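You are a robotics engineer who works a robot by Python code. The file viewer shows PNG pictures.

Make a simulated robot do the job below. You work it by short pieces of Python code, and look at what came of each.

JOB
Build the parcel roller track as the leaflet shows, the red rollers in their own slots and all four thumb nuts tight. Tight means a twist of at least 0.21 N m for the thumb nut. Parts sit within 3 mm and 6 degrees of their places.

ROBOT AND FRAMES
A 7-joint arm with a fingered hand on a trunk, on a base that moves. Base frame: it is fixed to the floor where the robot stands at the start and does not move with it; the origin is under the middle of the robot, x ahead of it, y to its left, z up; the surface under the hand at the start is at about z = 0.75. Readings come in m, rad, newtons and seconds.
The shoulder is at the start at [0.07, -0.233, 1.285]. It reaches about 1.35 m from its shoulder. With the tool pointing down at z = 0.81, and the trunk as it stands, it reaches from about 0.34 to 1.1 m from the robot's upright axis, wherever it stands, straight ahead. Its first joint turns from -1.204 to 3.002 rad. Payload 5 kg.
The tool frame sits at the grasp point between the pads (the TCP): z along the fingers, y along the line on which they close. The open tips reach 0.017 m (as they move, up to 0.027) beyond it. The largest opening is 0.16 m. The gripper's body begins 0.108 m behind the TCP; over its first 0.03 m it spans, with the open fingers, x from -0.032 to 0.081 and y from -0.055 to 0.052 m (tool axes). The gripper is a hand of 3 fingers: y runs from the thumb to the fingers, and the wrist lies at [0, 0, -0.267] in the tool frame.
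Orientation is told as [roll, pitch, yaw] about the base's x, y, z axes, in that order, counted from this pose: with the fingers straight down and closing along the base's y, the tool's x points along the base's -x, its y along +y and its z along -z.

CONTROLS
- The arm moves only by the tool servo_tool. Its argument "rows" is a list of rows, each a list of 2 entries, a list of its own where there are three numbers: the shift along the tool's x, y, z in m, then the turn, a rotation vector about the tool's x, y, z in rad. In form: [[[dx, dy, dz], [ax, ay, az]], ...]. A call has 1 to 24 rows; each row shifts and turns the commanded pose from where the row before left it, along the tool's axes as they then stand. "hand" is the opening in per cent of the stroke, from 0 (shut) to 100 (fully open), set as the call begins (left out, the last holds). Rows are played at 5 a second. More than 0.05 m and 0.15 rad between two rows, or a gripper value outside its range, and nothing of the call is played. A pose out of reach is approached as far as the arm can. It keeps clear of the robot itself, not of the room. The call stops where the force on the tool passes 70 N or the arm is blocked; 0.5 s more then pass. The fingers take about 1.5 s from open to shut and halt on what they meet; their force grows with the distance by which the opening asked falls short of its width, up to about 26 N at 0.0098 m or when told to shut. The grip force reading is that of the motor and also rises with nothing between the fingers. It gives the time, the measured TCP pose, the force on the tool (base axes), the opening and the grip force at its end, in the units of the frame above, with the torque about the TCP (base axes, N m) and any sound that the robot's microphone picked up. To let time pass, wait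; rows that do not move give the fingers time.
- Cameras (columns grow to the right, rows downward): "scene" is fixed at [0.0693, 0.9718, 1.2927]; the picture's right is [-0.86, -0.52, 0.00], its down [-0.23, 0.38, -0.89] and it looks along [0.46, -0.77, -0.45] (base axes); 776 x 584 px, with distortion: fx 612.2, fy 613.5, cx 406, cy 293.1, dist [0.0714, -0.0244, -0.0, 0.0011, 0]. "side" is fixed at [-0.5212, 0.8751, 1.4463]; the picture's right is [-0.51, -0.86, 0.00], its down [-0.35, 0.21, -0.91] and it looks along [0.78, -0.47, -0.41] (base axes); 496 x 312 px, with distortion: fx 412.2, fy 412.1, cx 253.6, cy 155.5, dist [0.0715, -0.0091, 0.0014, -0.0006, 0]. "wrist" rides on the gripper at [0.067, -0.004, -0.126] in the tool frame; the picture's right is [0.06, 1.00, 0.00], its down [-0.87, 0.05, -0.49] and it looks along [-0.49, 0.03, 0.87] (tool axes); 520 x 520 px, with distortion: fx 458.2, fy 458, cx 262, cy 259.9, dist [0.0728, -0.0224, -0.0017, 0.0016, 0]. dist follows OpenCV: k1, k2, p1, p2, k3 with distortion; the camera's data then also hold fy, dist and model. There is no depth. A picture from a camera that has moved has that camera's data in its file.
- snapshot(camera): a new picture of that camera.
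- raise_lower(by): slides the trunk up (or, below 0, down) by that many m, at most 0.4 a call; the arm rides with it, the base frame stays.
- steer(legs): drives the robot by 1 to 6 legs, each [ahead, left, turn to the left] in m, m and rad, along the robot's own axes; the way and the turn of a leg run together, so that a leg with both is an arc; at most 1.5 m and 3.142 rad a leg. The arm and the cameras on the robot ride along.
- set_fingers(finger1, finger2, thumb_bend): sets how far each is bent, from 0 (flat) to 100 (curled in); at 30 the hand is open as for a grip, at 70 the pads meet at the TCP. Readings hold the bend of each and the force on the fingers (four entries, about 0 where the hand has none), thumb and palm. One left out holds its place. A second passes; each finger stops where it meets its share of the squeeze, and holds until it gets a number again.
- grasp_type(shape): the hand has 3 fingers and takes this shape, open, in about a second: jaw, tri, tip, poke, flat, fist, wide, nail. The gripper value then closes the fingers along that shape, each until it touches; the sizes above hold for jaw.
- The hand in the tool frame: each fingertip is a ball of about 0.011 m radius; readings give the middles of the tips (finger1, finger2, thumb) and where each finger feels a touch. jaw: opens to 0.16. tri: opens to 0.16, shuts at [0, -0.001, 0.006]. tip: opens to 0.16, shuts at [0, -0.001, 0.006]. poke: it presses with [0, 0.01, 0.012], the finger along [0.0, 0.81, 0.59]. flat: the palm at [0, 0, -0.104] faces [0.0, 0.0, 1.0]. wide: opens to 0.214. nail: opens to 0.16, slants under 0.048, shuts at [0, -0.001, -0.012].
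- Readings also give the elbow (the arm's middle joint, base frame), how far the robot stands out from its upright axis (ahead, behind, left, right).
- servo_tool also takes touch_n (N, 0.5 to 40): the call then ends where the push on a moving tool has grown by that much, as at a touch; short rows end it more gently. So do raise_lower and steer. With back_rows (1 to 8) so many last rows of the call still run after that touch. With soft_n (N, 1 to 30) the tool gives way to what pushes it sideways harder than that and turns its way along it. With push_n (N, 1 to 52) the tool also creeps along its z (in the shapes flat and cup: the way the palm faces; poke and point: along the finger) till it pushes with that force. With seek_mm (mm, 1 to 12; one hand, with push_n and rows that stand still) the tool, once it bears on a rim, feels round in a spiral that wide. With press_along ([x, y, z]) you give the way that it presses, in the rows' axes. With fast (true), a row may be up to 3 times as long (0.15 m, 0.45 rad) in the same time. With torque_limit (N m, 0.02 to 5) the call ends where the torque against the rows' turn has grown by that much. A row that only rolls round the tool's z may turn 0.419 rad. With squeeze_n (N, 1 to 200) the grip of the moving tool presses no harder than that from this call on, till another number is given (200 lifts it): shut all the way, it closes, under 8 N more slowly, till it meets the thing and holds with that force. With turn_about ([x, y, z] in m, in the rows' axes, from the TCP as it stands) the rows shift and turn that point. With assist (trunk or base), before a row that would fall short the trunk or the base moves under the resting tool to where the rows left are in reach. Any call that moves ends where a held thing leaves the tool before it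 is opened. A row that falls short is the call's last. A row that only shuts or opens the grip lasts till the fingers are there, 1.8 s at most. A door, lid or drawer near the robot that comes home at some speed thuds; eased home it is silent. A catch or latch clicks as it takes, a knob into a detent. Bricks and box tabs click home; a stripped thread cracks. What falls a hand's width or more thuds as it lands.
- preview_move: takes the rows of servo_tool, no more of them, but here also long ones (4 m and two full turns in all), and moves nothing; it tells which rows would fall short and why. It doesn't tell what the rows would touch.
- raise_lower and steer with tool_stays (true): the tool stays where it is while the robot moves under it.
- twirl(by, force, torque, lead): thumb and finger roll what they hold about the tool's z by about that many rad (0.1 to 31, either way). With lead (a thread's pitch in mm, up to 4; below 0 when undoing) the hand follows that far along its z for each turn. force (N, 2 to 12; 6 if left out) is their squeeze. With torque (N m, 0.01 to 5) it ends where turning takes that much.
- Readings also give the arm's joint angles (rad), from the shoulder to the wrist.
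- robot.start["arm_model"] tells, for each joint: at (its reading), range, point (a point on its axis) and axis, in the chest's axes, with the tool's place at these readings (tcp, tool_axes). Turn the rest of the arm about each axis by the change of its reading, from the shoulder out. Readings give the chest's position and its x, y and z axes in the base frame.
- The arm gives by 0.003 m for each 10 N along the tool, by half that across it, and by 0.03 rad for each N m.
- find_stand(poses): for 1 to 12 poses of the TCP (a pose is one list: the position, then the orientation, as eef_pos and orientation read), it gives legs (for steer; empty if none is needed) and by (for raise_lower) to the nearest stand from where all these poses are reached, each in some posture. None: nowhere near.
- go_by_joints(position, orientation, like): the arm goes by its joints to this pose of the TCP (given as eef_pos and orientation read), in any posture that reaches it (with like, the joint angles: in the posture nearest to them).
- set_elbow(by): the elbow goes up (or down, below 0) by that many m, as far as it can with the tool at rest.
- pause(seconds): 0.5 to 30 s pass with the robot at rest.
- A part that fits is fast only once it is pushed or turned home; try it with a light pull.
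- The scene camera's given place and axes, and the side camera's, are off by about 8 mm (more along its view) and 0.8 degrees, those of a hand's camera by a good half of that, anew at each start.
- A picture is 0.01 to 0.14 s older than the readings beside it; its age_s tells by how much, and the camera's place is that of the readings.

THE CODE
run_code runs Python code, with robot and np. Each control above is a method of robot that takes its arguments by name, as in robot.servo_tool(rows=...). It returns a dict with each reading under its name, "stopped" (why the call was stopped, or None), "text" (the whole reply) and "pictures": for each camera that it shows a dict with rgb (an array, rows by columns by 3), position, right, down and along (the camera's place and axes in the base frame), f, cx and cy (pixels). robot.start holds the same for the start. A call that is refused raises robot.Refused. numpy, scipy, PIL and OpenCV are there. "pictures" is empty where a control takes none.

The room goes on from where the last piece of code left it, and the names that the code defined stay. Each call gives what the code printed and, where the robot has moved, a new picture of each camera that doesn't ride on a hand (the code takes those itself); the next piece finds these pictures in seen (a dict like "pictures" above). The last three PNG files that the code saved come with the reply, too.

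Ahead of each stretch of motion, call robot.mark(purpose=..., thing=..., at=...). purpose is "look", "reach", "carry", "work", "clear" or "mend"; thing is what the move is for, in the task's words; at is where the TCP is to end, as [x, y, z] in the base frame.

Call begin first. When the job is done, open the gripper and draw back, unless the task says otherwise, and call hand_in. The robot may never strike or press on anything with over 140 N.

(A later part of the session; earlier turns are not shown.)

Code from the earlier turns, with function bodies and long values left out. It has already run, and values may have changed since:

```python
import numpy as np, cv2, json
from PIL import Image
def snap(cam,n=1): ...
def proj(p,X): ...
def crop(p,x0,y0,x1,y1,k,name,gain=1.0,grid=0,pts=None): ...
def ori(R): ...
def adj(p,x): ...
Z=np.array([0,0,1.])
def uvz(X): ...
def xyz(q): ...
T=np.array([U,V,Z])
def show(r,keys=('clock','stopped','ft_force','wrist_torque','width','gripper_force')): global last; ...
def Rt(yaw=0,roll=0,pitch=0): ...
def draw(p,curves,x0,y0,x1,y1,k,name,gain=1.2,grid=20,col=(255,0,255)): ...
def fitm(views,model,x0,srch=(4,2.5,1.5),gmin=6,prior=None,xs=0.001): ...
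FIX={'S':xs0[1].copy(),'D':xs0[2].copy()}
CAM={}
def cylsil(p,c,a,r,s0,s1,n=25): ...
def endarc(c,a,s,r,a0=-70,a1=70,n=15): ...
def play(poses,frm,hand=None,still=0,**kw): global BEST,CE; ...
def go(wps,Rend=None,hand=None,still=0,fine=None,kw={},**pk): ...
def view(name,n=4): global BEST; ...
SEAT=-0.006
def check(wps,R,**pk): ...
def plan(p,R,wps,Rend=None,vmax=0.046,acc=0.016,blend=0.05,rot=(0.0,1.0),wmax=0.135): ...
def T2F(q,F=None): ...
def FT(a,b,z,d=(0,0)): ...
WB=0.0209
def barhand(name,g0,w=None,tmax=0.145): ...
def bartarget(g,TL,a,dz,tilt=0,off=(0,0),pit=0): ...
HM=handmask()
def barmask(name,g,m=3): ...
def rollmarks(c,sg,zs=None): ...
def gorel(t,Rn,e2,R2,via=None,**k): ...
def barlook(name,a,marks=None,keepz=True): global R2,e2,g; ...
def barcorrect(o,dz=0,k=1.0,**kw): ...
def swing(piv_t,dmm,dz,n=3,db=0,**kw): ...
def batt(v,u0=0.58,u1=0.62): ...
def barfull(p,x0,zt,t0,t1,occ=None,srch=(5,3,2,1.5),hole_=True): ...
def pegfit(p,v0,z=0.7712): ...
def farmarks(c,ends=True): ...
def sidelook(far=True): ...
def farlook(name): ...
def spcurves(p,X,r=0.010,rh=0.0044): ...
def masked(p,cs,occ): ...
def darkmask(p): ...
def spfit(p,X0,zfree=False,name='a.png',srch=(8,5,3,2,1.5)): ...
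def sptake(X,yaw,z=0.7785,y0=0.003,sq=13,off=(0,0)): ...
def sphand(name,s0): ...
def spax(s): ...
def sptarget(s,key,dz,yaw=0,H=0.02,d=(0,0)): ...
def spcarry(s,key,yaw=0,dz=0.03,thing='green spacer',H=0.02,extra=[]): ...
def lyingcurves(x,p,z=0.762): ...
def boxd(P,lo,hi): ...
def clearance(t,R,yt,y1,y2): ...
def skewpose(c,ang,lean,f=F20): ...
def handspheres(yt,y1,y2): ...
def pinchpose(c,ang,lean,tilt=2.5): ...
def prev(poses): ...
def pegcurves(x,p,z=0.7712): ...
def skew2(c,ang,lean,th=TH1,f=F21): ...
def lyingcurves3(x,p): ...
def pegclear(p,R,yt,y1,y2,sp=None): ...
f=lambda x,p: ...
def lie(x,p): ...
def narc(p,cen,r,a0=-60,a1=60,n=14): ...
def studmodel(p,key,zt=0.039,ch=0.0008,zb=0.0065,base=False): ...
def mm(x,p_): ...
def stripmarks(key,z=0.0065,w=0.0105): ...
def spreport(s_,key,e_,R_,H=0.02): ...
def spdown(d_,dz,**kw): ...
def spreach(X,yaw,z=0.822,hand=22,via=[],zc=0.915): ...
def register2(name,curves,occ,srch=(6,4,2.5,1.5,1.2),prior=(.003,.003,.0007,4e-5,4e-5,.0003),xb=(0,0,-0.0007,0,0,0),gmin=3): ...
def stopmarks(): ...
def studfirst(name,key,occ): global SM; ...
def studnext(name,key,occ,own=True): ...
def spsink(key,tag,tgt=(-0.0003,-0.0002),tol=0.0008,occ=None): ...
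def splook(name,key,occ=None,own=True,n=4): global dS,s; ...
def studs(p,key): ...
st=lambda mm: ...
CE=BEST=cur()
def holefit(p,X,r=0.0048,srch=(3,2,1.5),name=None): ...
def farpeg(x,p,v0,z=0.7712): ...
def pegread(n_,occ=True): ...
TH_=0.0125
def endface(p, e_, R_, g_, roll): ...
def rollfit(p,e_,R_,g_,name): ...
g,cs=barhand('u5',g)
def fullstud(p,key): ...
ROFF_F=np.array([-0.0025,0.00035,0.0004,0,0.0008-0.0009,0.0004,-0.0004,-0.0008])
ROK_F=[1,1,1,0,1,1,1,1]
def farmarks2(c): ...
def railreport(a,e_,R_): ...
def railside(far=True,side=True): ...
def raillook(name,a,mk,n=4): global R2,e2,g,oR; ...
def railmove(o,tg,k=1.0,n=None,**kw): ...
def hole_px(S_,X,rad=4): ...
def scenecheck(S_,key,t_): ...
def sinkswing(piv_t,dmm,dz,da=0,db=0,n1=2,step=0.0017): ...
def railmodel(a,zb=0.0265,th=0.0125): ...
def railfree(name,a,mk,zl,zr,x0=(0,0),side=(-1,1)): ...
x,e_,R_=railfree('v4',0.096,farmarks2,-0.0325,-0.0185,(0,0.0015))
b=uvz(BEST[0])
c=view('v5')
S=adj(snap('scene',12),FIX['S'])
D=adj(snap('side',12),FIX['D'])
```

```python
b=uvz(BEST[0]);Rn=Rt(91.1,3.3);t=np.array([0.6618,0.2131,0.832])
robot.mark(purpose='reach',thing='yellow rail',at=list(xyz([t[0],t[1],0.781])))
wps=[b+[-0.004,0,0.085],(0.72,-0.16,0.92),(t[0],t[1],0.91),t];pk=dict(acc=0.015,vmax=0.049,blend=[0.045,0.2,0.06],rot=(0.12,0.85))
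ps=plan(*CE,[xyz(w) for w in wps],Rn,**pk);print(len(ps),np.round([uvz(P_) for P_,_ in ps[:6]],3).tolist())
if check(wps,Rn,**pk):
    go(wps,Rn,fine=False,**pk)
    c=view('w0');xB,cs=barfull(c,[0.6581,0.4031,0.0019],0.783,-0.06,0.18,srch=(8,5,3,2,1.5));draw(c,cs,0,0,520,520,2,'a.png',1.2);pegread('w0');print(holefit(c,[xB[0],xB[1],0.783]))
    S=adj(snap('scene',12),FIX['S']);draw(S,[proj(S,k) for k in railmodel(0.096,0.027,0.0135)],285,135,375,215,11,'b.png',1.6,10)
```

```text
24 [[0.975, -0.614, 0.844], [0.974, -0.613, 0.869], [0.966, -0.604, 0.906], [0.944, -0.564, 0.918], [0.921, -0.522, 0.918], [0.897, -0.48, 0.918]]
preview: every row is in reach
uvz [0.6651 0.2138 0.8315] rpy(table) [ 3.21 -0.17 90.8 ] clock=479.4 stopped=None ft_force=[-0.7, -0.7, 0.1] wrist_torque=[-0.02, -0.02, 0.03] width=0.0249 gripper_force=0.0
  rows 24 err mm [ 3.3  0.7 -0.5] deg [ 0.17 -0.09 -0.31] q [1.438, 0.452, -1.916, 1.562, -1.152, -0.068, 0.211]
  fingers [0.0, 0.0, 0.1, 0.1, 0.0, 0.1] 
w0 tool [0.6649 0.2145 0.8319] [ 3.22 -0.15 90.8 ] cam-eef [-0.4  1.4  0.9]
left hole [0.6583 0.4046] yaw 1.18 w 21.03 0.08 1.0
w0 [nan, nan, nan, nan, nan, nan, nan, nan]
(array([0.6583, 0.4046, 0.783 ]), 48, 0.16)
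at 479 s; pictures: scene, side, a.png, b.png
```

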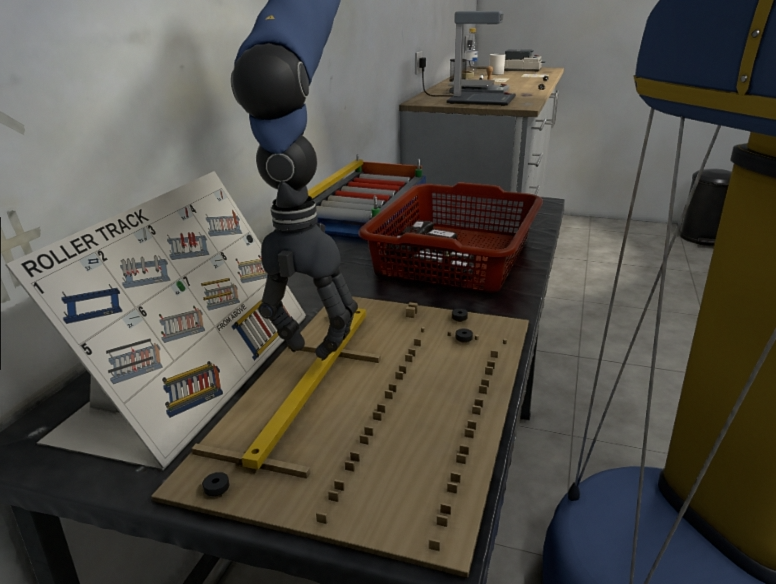

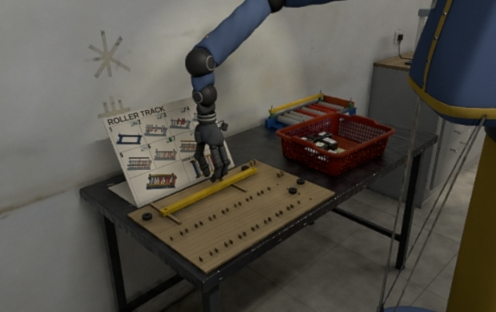

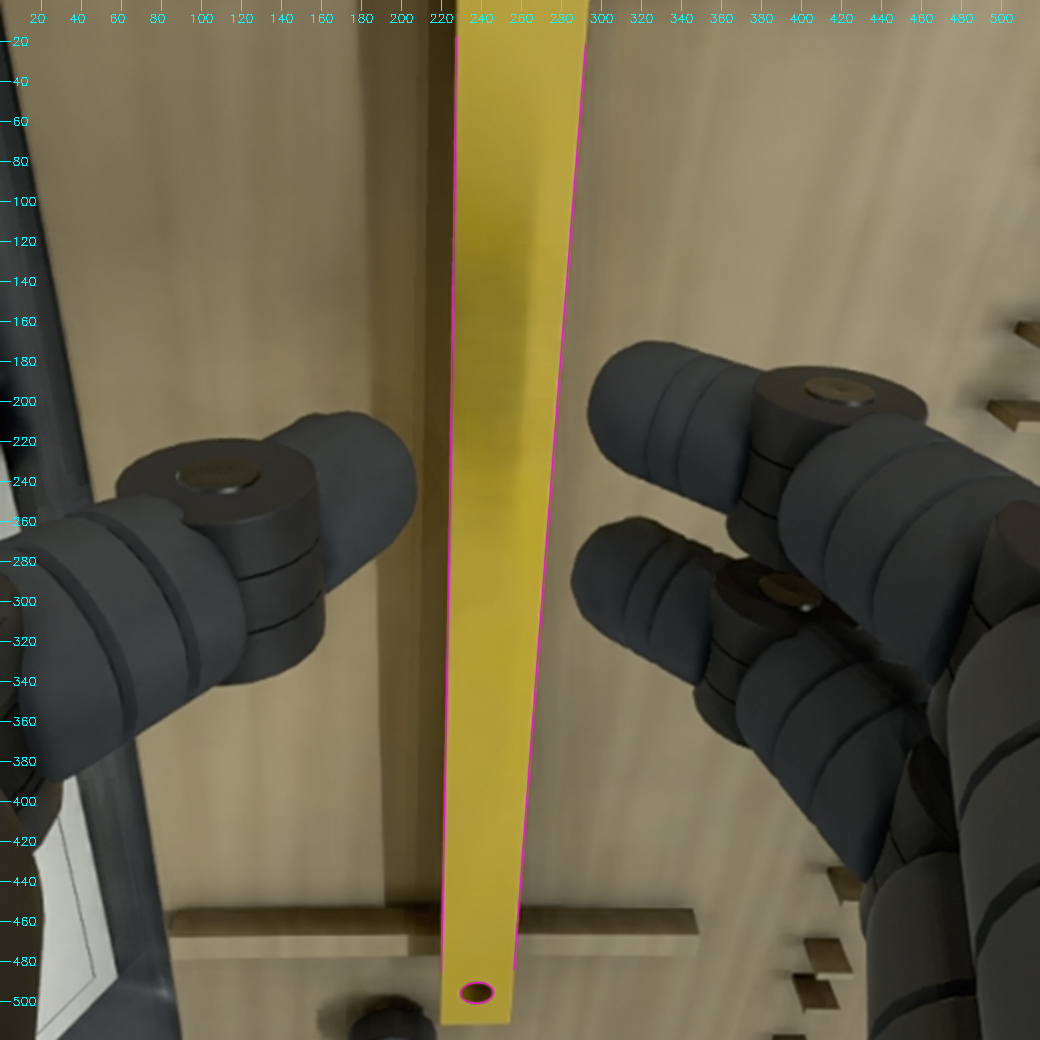

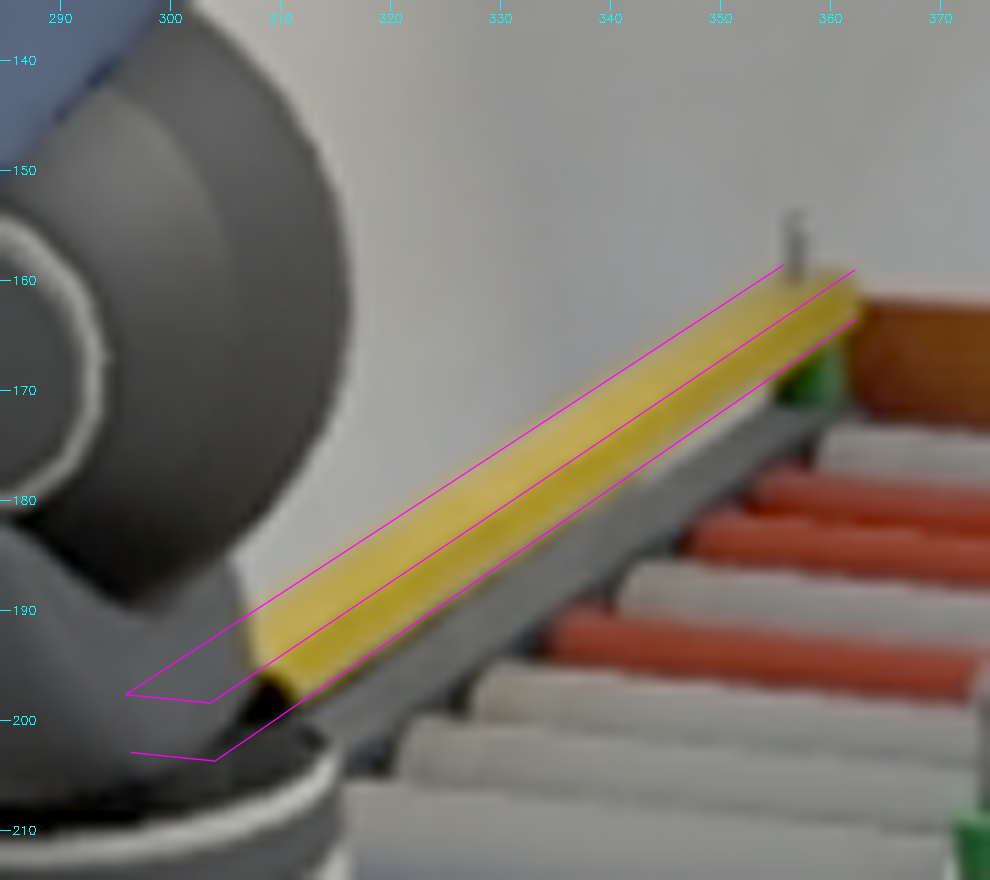

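```python
def batten(n_,u0=0.675,u1=0.70):
    o=[]
    for z_,v_ in((0.759,0.396),(0.7705,0.396),(0.7705,0.408)):
        cu=lambda x,p:[xyz(np.linspace((u0,v_+x[0],z_),(u1,v_+x[0],z_),20))]
        if proj(CAM[n_],cu([0],None)[0])[:,1].max()>516:o.append(None);continue
        x,er,fr=fitm(CAM[n_],cu,[0],(4,2,1.5),gmin=2);o.append(round(float(v_+x[0]),4))
    print(n_,'batten',o)
batten('w0',0.61,0.64);batten('u0',0.596,0.62);batten('u2',0.62,0.64);batten('u3',0.62,0.64);batten('u1',0.618,0.635)
Rn=Rt(91.15,3.3);t=np.array([0.6621,0.2139,0.7808]);b=uvz(BEST[0])
go([np.r_[t[:2],0.805],t],Rn,fine=True,acc=0.008,blend=0.008,rot=(0,0.6))
c=view('w1');xB,cs=barfull(c,[0.6583,0.4036,0.002],0.783,-0.06,0.13,srch=(8,5,3,2,1.5),hole_=False);draw(c,cs,0,0,520,520,2,'a.png',1.2);batten('w1',0.61,0.64)
e,R=BEST;print(uvz(e+np.array(last['fingertips'])@R.T))
```

```text
w0 batten [0.3984, 0.3957, 0.4056]
u0 batten [0.397, 0.3939, 0.4038]
u2 batten [0.3971, 0.3938, 0.4038]
u3 batten [None, None, None]
u1 batten [0.3965, None, None]
uvz [0.6611 0.2127 0.7804] rpy(table) [ 3.21 -0.11 91.31] clock=480.9 stopped=None ft_force=[0.6, 0.2, 0.3] wrist_torque=[0.0, 0.02, 0.0] width=0.0249 gripper_force=0.0
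  rows 5 err mm [-1.  -1.2 -0.4] deg [ 0.12 -0.09  0.16] q [1.377, 0.429, -1.932, 1.501, -1.107, -0.096, 0.166]
  fingers [0.1, 0.1, 0.1, 0.1, 0.1, 0.0] 
w1 tool [0.6609 0.2136 0.781 ] [ 3.22 -0.14 91.28] cam-eef [-0.4  1.9  1.2]
left hole [0.6582 0.3999] yaw 1.18 w 20.96 0.09 1.0
w1 batten [None, None, None]
[[0.6379 0.1976 0.7765]
 [0.6365 0.2282 0.7766]
 [0.6856 0.2143 0.7747]]
at 481 s; pictures: scene, side, a.png
```

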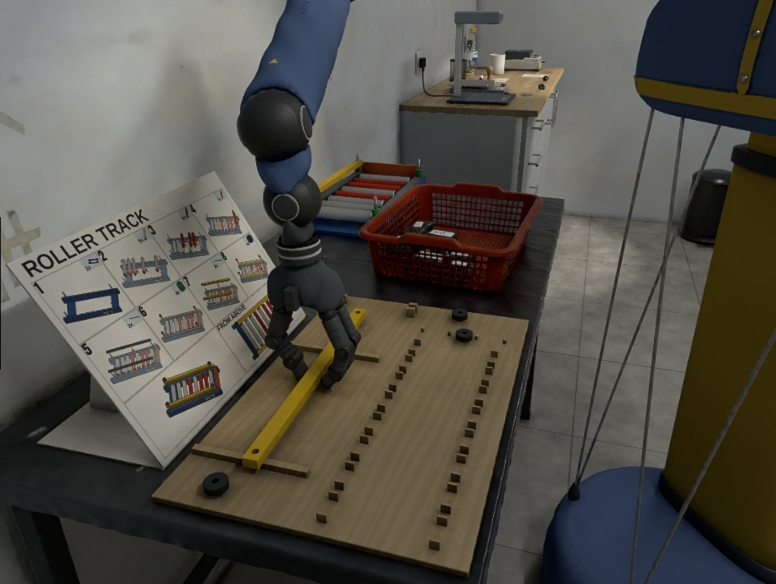

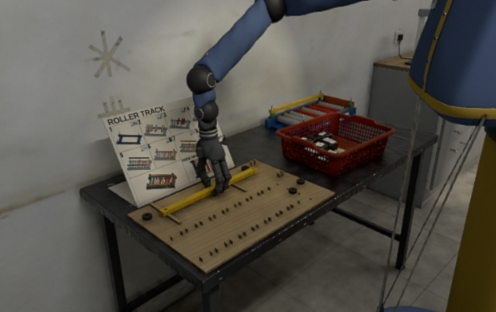

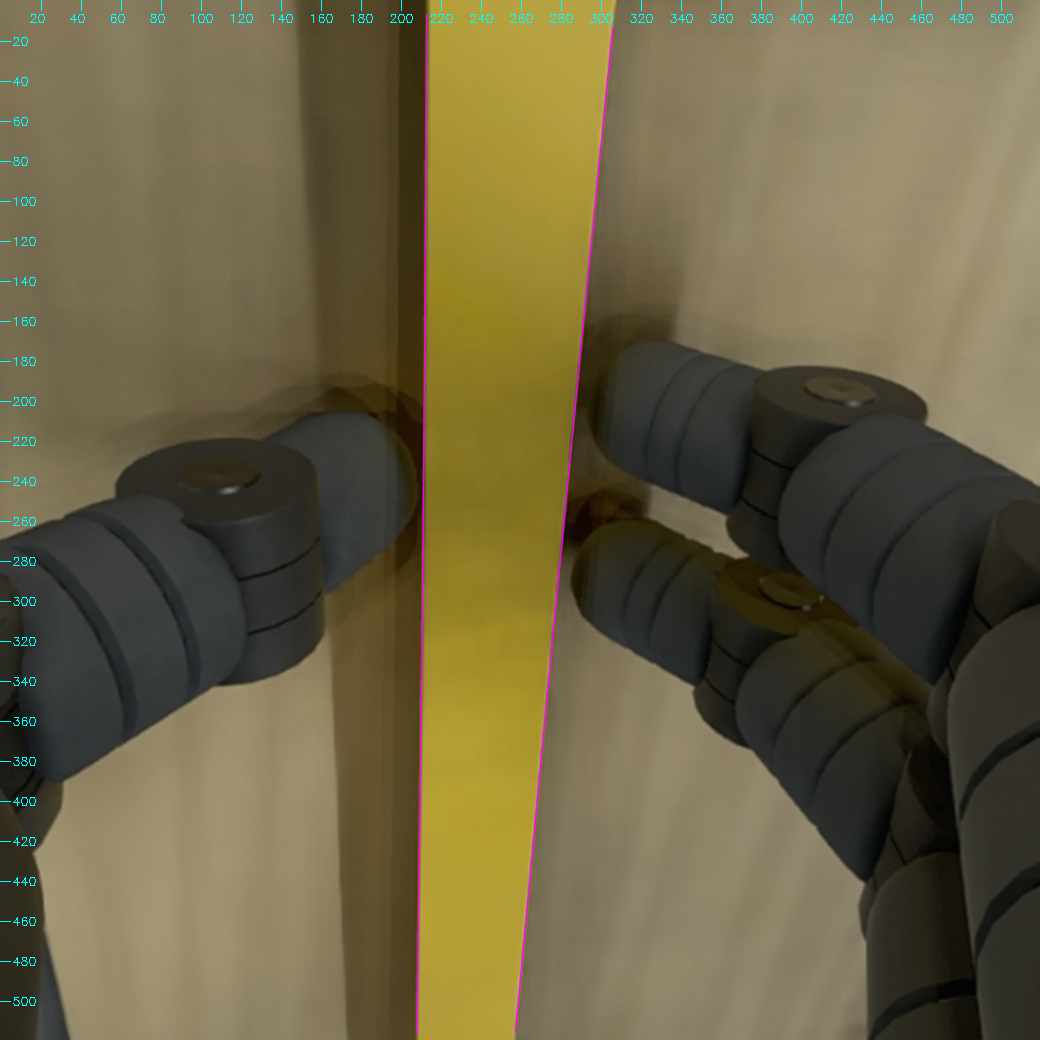

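```python
play([],CE,0,2,squeeze_n=22);print(last.get('touch'),last['fingertips'])
c=view('w2');g,cs=barhand('w2',[0.0,-0.0025,0,0]);TL=0.1898
S=adj(snap('scene',10),FIX['S']);print(holefit(S,[0.6585,0.4045,0.783],srch=(2,1.5,1)));rollfit(S,*BEST,g,'a.png')
b=uvz(BEST[0]);robot.mark(purpose='carry',thing='yellow rail',at=list(FT(-0.096,-0.161,0.038)))
go([b+[0,0,0.035]],None,fine=True,acc=0.007)
print(last.get('touch'),last['fingertips'])
c=view('w3');g,cs=barhand('w3',g)
S=adj(snap('scene',10),FIX['S']);rollfit(S,*BEST,g,'b.png')
```

```text
uvz [0.661  0.2129 0.7799] rpy(table) [ 3.21 -0.23 91.31] clock=481.9 stopped=None ft_force=[0.6, 0.4, 0.4] wrist_torque=[0.0, 0.0, 0.0] width=0.0173 gripper_force=22.0
  fingers [9.7, 10.0, 0.1, 0.1, 19.5, 0.1] 
[[0.0149, 0.011, 0.0044], [-0.015, 0.0104, 0.005], [0.0006, -0.0091, 0.0053]] [[0.0153, 0.0186, 0.006], [-0.0152, 0.0194, 0.0059], [0.0006, -0.019, 0.0036]]
w2 tool [0.6608 0.2138 0.7806] [ 3.22 -0.2  91.29] cam-eef [-0.5  1.9  1.3]
bar in tool: y,z mm [ 0.6  -3.21] yaw,pitch [-0.14  0.33] 0.09 0.9
(array([0.6571, 0.4042, 0.783 ]), 48, 0.2)
end face: du,dz mm, roll deg [ 1.6 -1.4 -4. ] 0.14 1.0
uvz [0.6607 0.2129 0.817 ] rpy(table) [ 3.21 -0.23 91.31] clock=483.2 stopped=None ft_force=[-0.9, 0.3, -1.7] wrist_torque=[-0.05, -0.03, -0.02] width=0.0173 gripper_force=21.8
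  rows 5 err mm [-0.1 -1.   1.4] deg [ 0.02 -0.02  0.02] q [1.419, 0.447, -1.923, 1.553, -1.136, -0.082, 0.197]
  fingers [9.9, 10.1, 0.0, 0.0, 20.0, 0.0] 
[[0.0147, 0.0112, 0.0051], [-0.0141, 0.0107, 0.0053], [-0.0009, -0.0102, 0.005]] [[0.0153, 0.0186, 0.006], [-0.0152, 0.0194, 0.0059], [0.0006, -0.019, 0.0036]]
w3 tool [0.6604 0.2127 0.8168] [ 3.19 -0.22 91.27] cam-eef [-0.7 -0.4 -0.4]
bar in tool: y,z mm [ 0.73 -1.83] yaw,pitch [-0.15 -0.1 ] 0.25 0.9
end face: du,dz mm, roll deg [ 0.8 -0.2 -3.5] 0.13 1.0
at 483 s; pictures: scene, side, a.png, b.png
```

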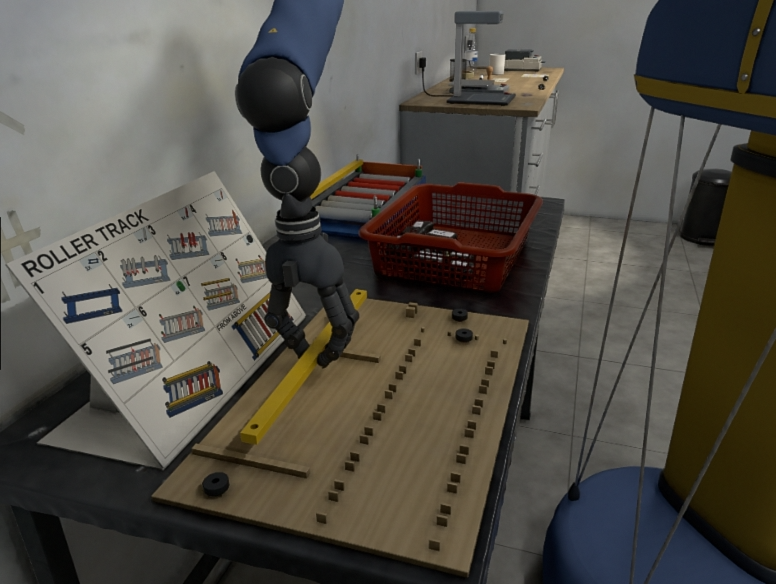

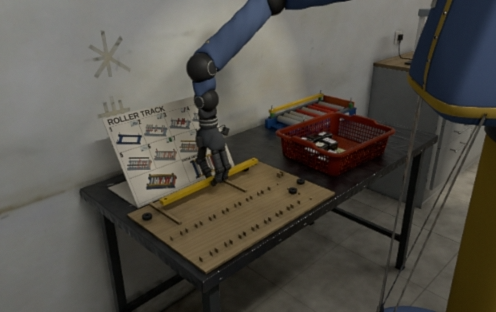

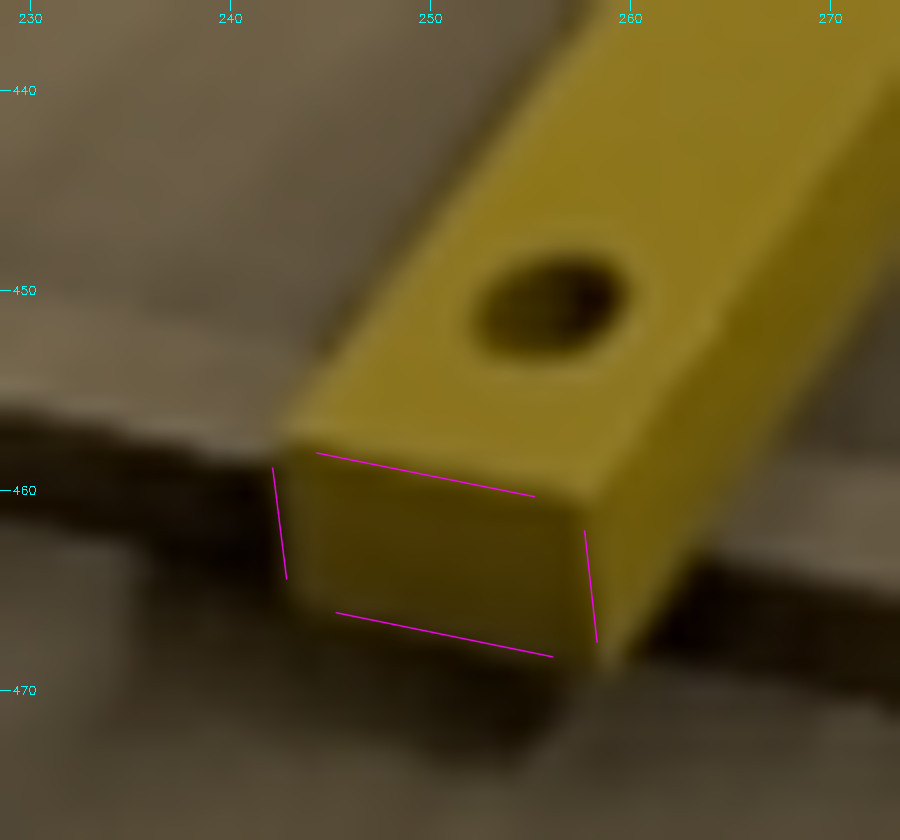

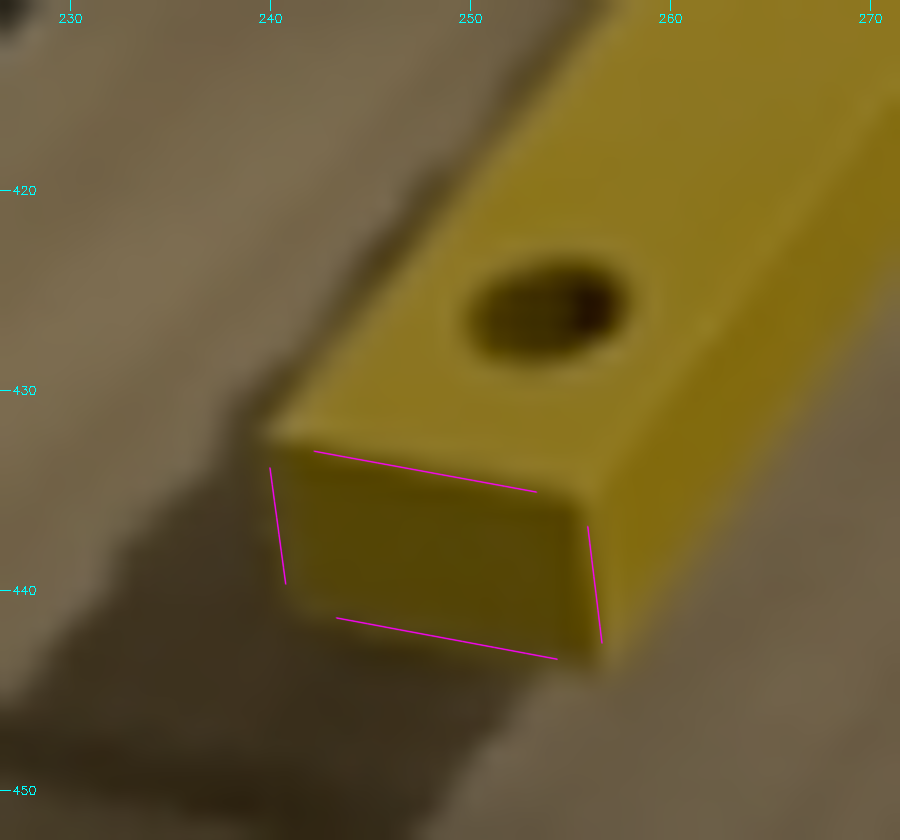

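```python
g_keep=g.copy();TH_=0.0135
g=np.array([-0.001,-0.001,-0.0005,0]);x,_,_=railfree('v5',0.096,farmarks2,-0.033,-0.033,(-0.0005,-0.0005));g=g_keep
GZ,GP,ROLL=-0.0026,np.radians(0.1)/10,-3.5;g[1],g[3]=GZ,GP
def nearmarks2(c):
    ax=FT(1,0,0)-FT(0,0,0);o=[]
    for i in range(8):
        cen=FT(0,-i*0.046,SEAT+0.0013);dd=T2F(uvz(c['position']))-T2F(uvz(cen));an=np.degrees(np.arctan2(dd[1],dd[2]))
        sl=cylsil(c,cen,-ax,0.015,0.035,0.072,14);bb=[T2F(uvz(s_[0]))[1] for s_ in sl]
        o+=sl if i>=3 else [sl[int(np.argmax(bb))]]
        if ROK_F[i]:o+=[endarc(cen+ax*(ROFF_F[i]+0.0002),ax,-0.077,0.0147,an-50,an+40,20)]
    return o
t,Rn=bartarget(g,TL,-0.096,0.06+TH_+0.013,3.4);t=uvz(t);print(t,np.degrees(ori(T@Rn)))
b=uvz(BEST[0]);wps=[(b[0],b[1],0.925),(0.74,-0.3,0.925),(t[0],t[1]+0.006,0.915),t];pk=dict(acc=0.014,vmax=0.049,blend=[0.08,0.2,0.035],rot=(0.2,0.8))
ps=plan(*CE,[xyz(w) for w in wps],Rn,**pk);print(len(ps),np.round([uvz(P_) for P_,_ in ps[-6:]],3).tolist())
if check(wps,Rn,**pk):
    go(wps,Rn,fine=False,**pk);print(last.get('touch'),last['fingertips'])
    raillook('x0',-0.096,nearmarks2);S=railside(False)
```

```text
register: shift mm [-1.88 -0.03 -0.46] rot deg [0.002 0.001 0.085] res 0.36 n 134
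left a, right a, extra half width mm [-1.97 -1.62  0.25] 0.11 0.91
[ 0.7844 -0.6113  0.8784] [ 3.3999 -0.1088 89.6652]
23 [[0.766, -0.477, 0.919], [0.773, -0.523, 0.918], [0.779, -0.57, 0.916], [0.784, -0.601, 0.904], [0.784, -0.61, 0.886], [0.784, -0.611, 0.878]]
preview: every row is in reach
uvz [ 0.7854 -0.6119  0.8813] rpy(table) [ 3.38  0.   89.71] clock=488.8 stopped=None ft_force=[0.1, -0.2, -1.2] wrist_torque=[-0.03, -0.01, 0.0] width=0.0164 gripper_force=22.5
  rows 23 err mm [ 1.  -0.7  2.9] deg [-0.11 -0.02  0.04] q [1.574, 1.826, -2.026, 1.812, -1.175, -0.075, -0.913]
  fingers [10.2, 10.2, 0.0, 0.1, 20.4, 0.0] 
[[0.0151, 0.0108, 0.0049], [-0.0155, 0.0109, 0.0054], [-0.0005, -0.0098, 0.0046]] [[0.0148, 0.018, 0.0065], [-0.0146, 0.018, 0.0061], [0.0006, -0.019, 0.0036]]
x0 tool [ 0.7851 -0.6111  0.8813] [ 3.4  -0.01 89.8 ] cam-eef [-0.5  1.6  0.1]
bar in tool: y,z mm [ 0.35 -3.78] yaw,pitch [-0.07 -0.03] 0.09 0.89
   y 0.37 yaw -0.066 extra half width [0.12 0.04]
register: shift mm [-0.93  0.17 -0.99] rot deg [-0.001 -0.     0.065] res 0.4 n 153
   left hole bottom - stud top (a,b,z) mm [-0.81  0.33 14.67]
   right hole bottom - stud top (a,b,z) mm [ 1.09  0.33 15.27]
at 489 s; pictures: scene, side, a.png, b.png, c.png
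```

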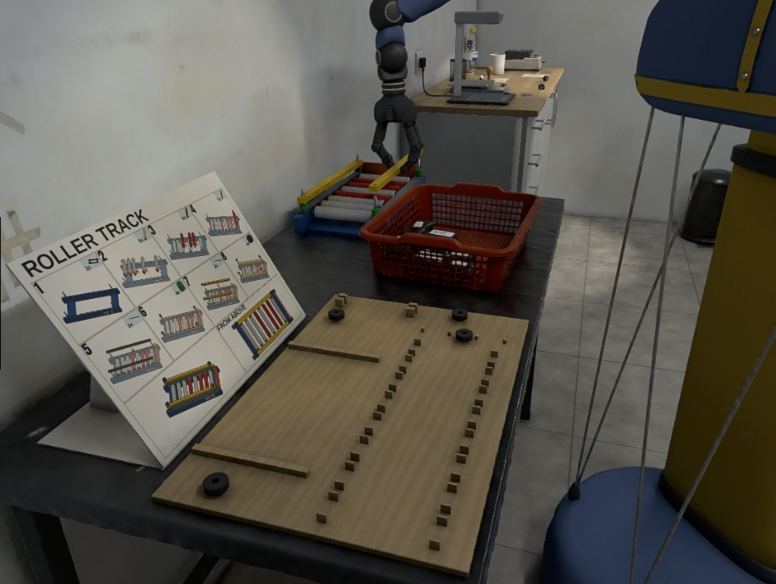

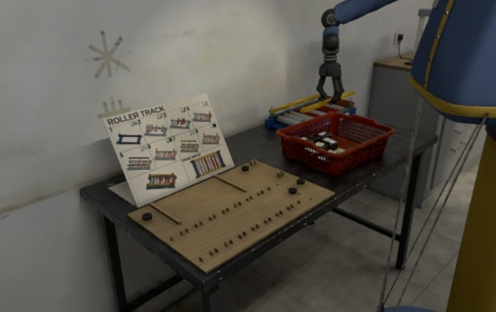

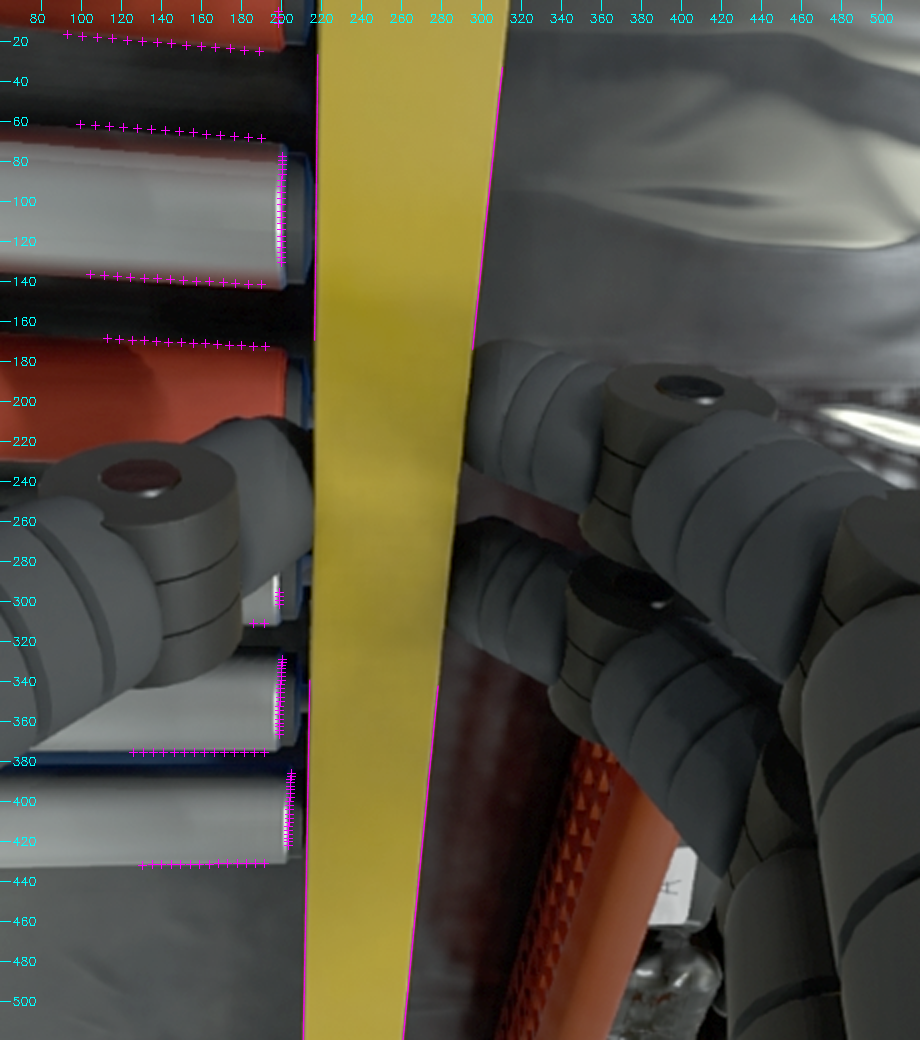

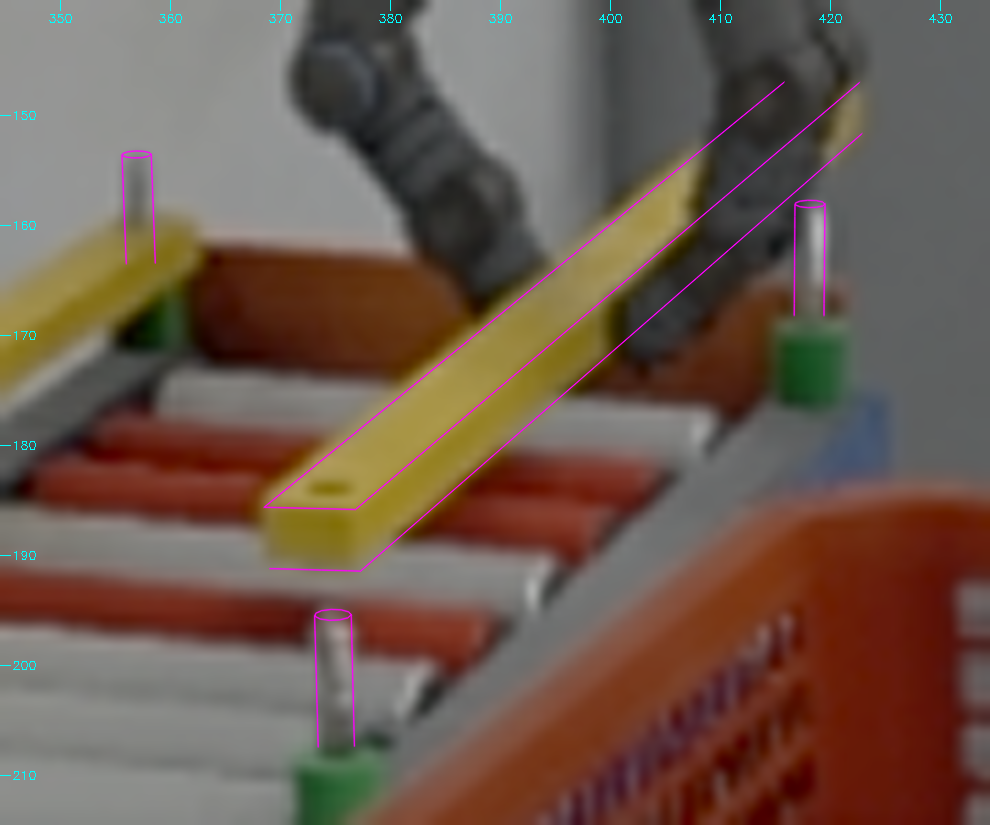

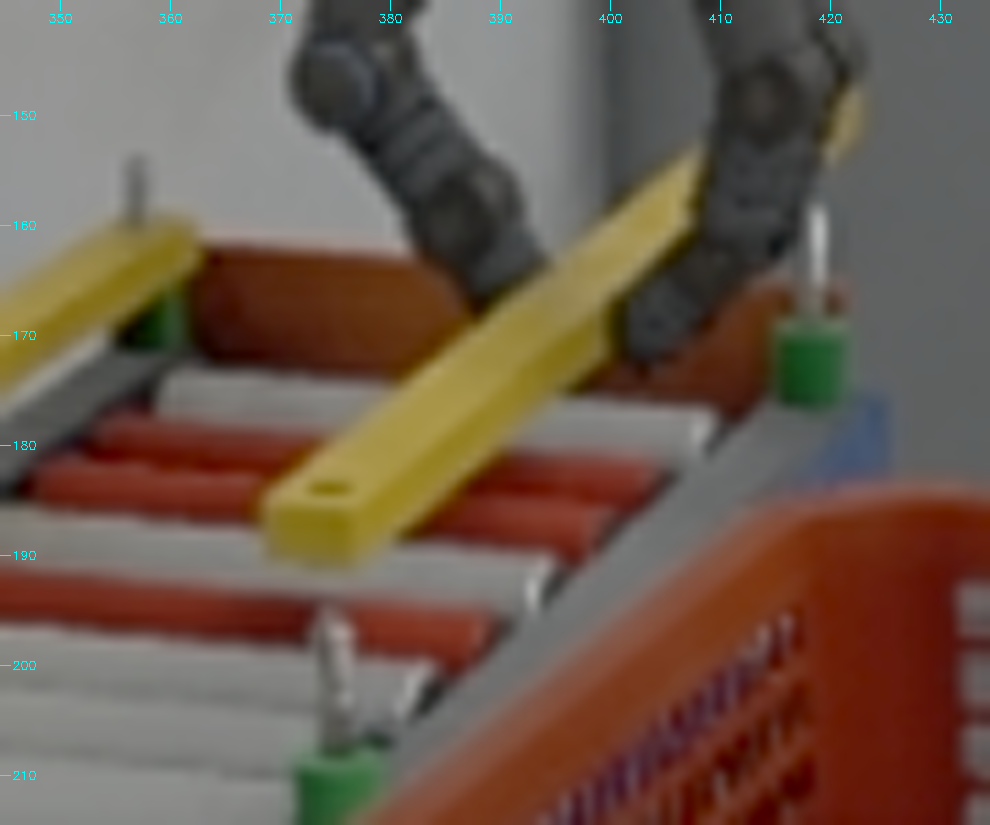

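```python
railmove(oR,[[0.0004,0.0006,0.002],[0.0010,0.0006,0.004]])
raillook('x1',-0.096,nearmarks2);S=railside(False)
```

```text
uvz [ 0.7865 -0.611   0.8689] rpy(table) [ 3.44  0.4  89.42] clock=489.9 stopped=None ft_force=[0.0, 0.4, -1.5] wrist_torque=[-0.03, -0.01, -0.06] width=0.0164 gripper_force=21.7
  rows 4 err mm [ 0.8 -0.2 -0.5] deg [-0.2   0.04 -0.19] q [1.562, 1.808, -2.047, 1.799, -1.145, -0.077, -0.904]
  fingers [10.2, 10.1, 0.0, 0.1, 20.5, 0.1] 
x1 tool [ 0.7853 -0.6103  0.8688] [ 3.48  0.31 89.48] cam-eef [-2.3  1.4 -0.2]
bar in tool: y,z mm [ 0.29 -3.78] yaw,pitch [-0.07 -0.05] 0.11 0.89
   y 0.31 yaw -0.066 extra half width [0.12 0.05]
register: shift mm [-0.69 -0.33 -0.32] rot deg [ 0.001 -0.001  0.055] res 0.45 n 160
   left hole bottom - stud top (a,b,z) mm [0.76 0.61 1.75]
   right hole bottom - stud top (a,b,z) mm [0.43 0.62 4.47]
at 490 s; pictures: scene, side, a.png, b.png, c.png
```

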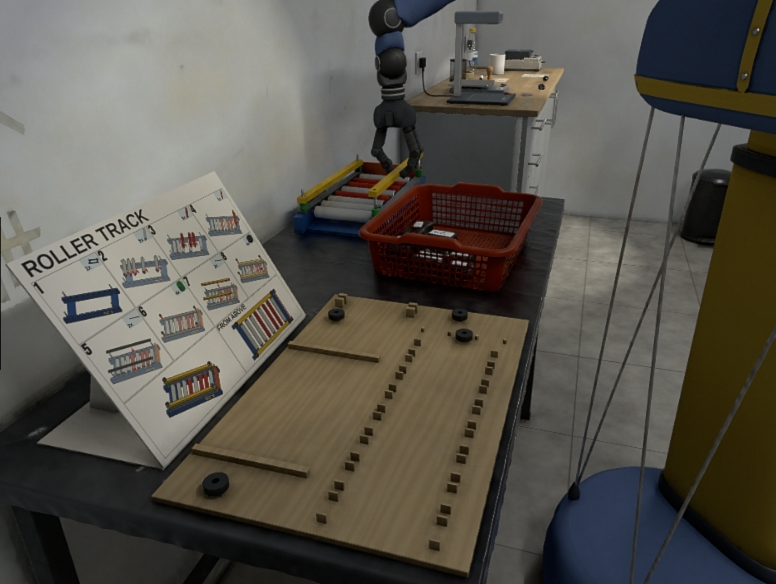

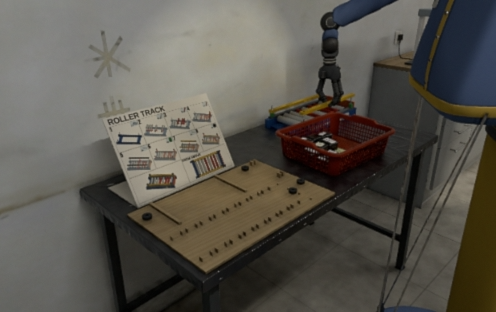

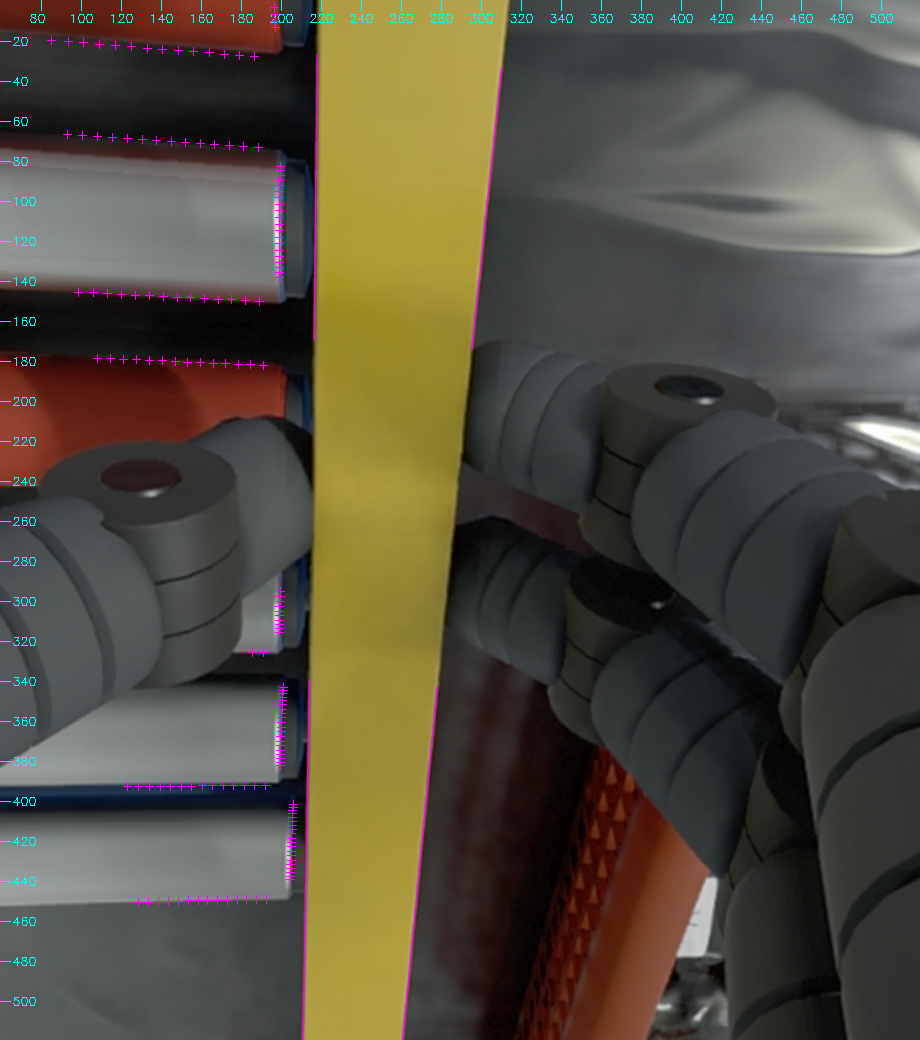

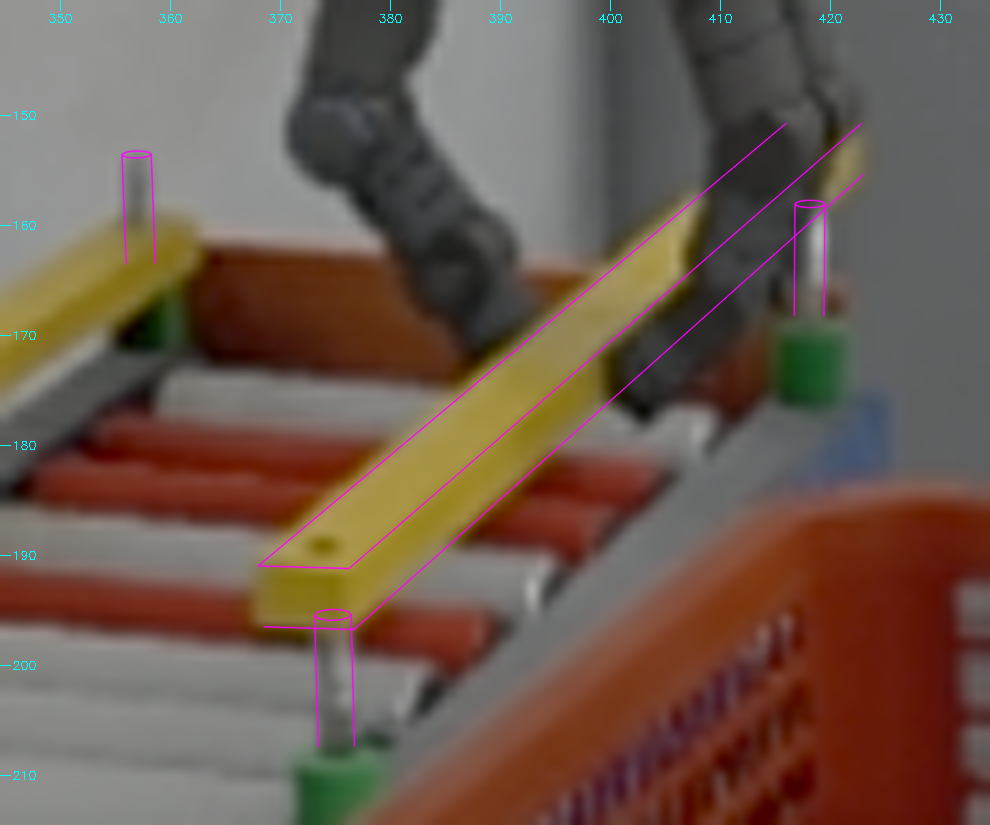

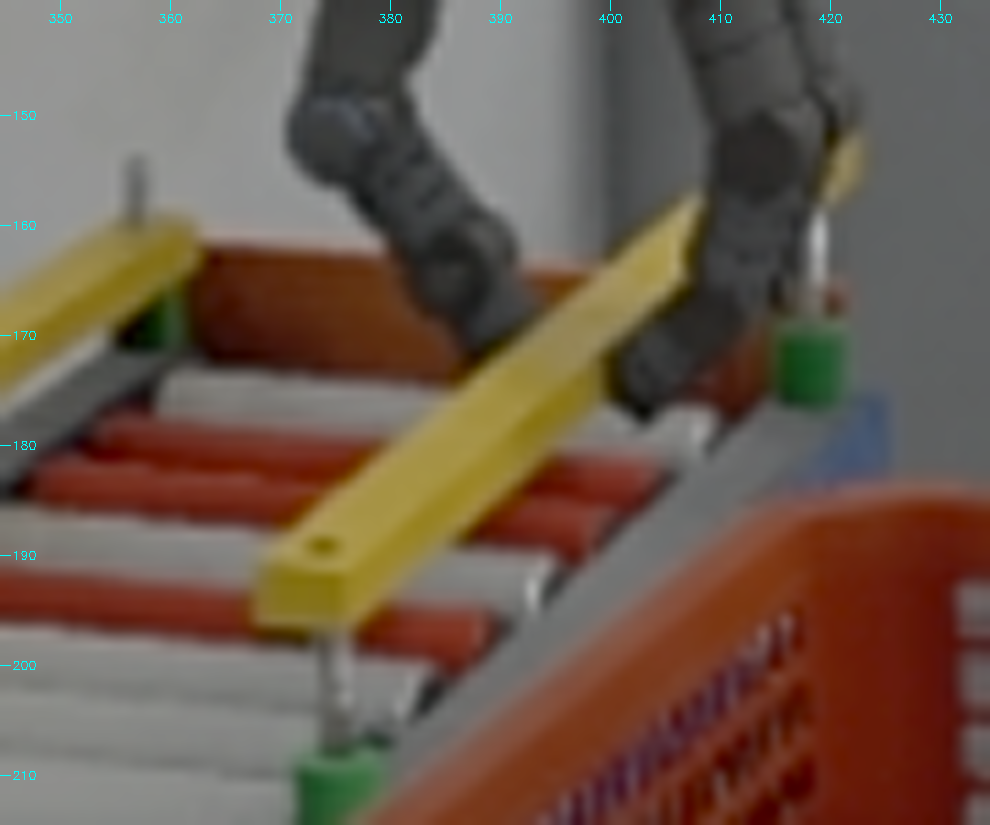

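```python
sinkswing(TL-0.38,-0.7,-0.010,da=-0.0002,db=-0.0003,step=0.002);print(last.get('touch'))
raillook('x2',-0.096,nearmarks2);S=railside(False)
```

```text
uvz [ 0.7864 -0.6103  0.8602] rpy(table) [ 3.44  0.4  89.42] clock=491.4 stopped=None ft_force=[0.1, 0.0, -2.0] wrist_torque=[-0.01, -0.01, 0.02] width=0.0164 gripper_force=21.3
  rows 6 err mm [1.7 0.3 1.4] deg [-0.09 -0.04 -0.16] q [1.599, 1.803, -2.098, 1.789, -1.131, -0.084, -0.909]
  fingers [10.4, 10.2, 0.0, 0.0, 20.3, 0.0] 
[[0.0149, 0.0115, 0.0057], [-0.0157, 0.0106, 0.0057], [-0.0004, -0.0102, 0.0049]]
x2 tool [ 0.7857 -0.6098  0.8604] [ 3.49  0.38 89.53] cam-eef [-1.4  1.   0.4]
bar in tool: y,z mm [ 0.28 -3.89] yaw,pitch [-0.08  0.04] 0.09 0.89
   y 0.3 yaw -0.078 extra half width [0.12 0.02]
register: shift mm [-1.72 -0.84  0.06] rot deg [ 0.002 -0.001  0.032] res 0.3 n 163
   left hole bottom - stud top (a,b,z) mm [ 0.11  0.59 -6.54]
   right hole bottom - stud top (a,b,z) mm [-0.1   0.61 -3.34]
at 491 s; pictures: scene, side, a.png, b.png, c.png
```

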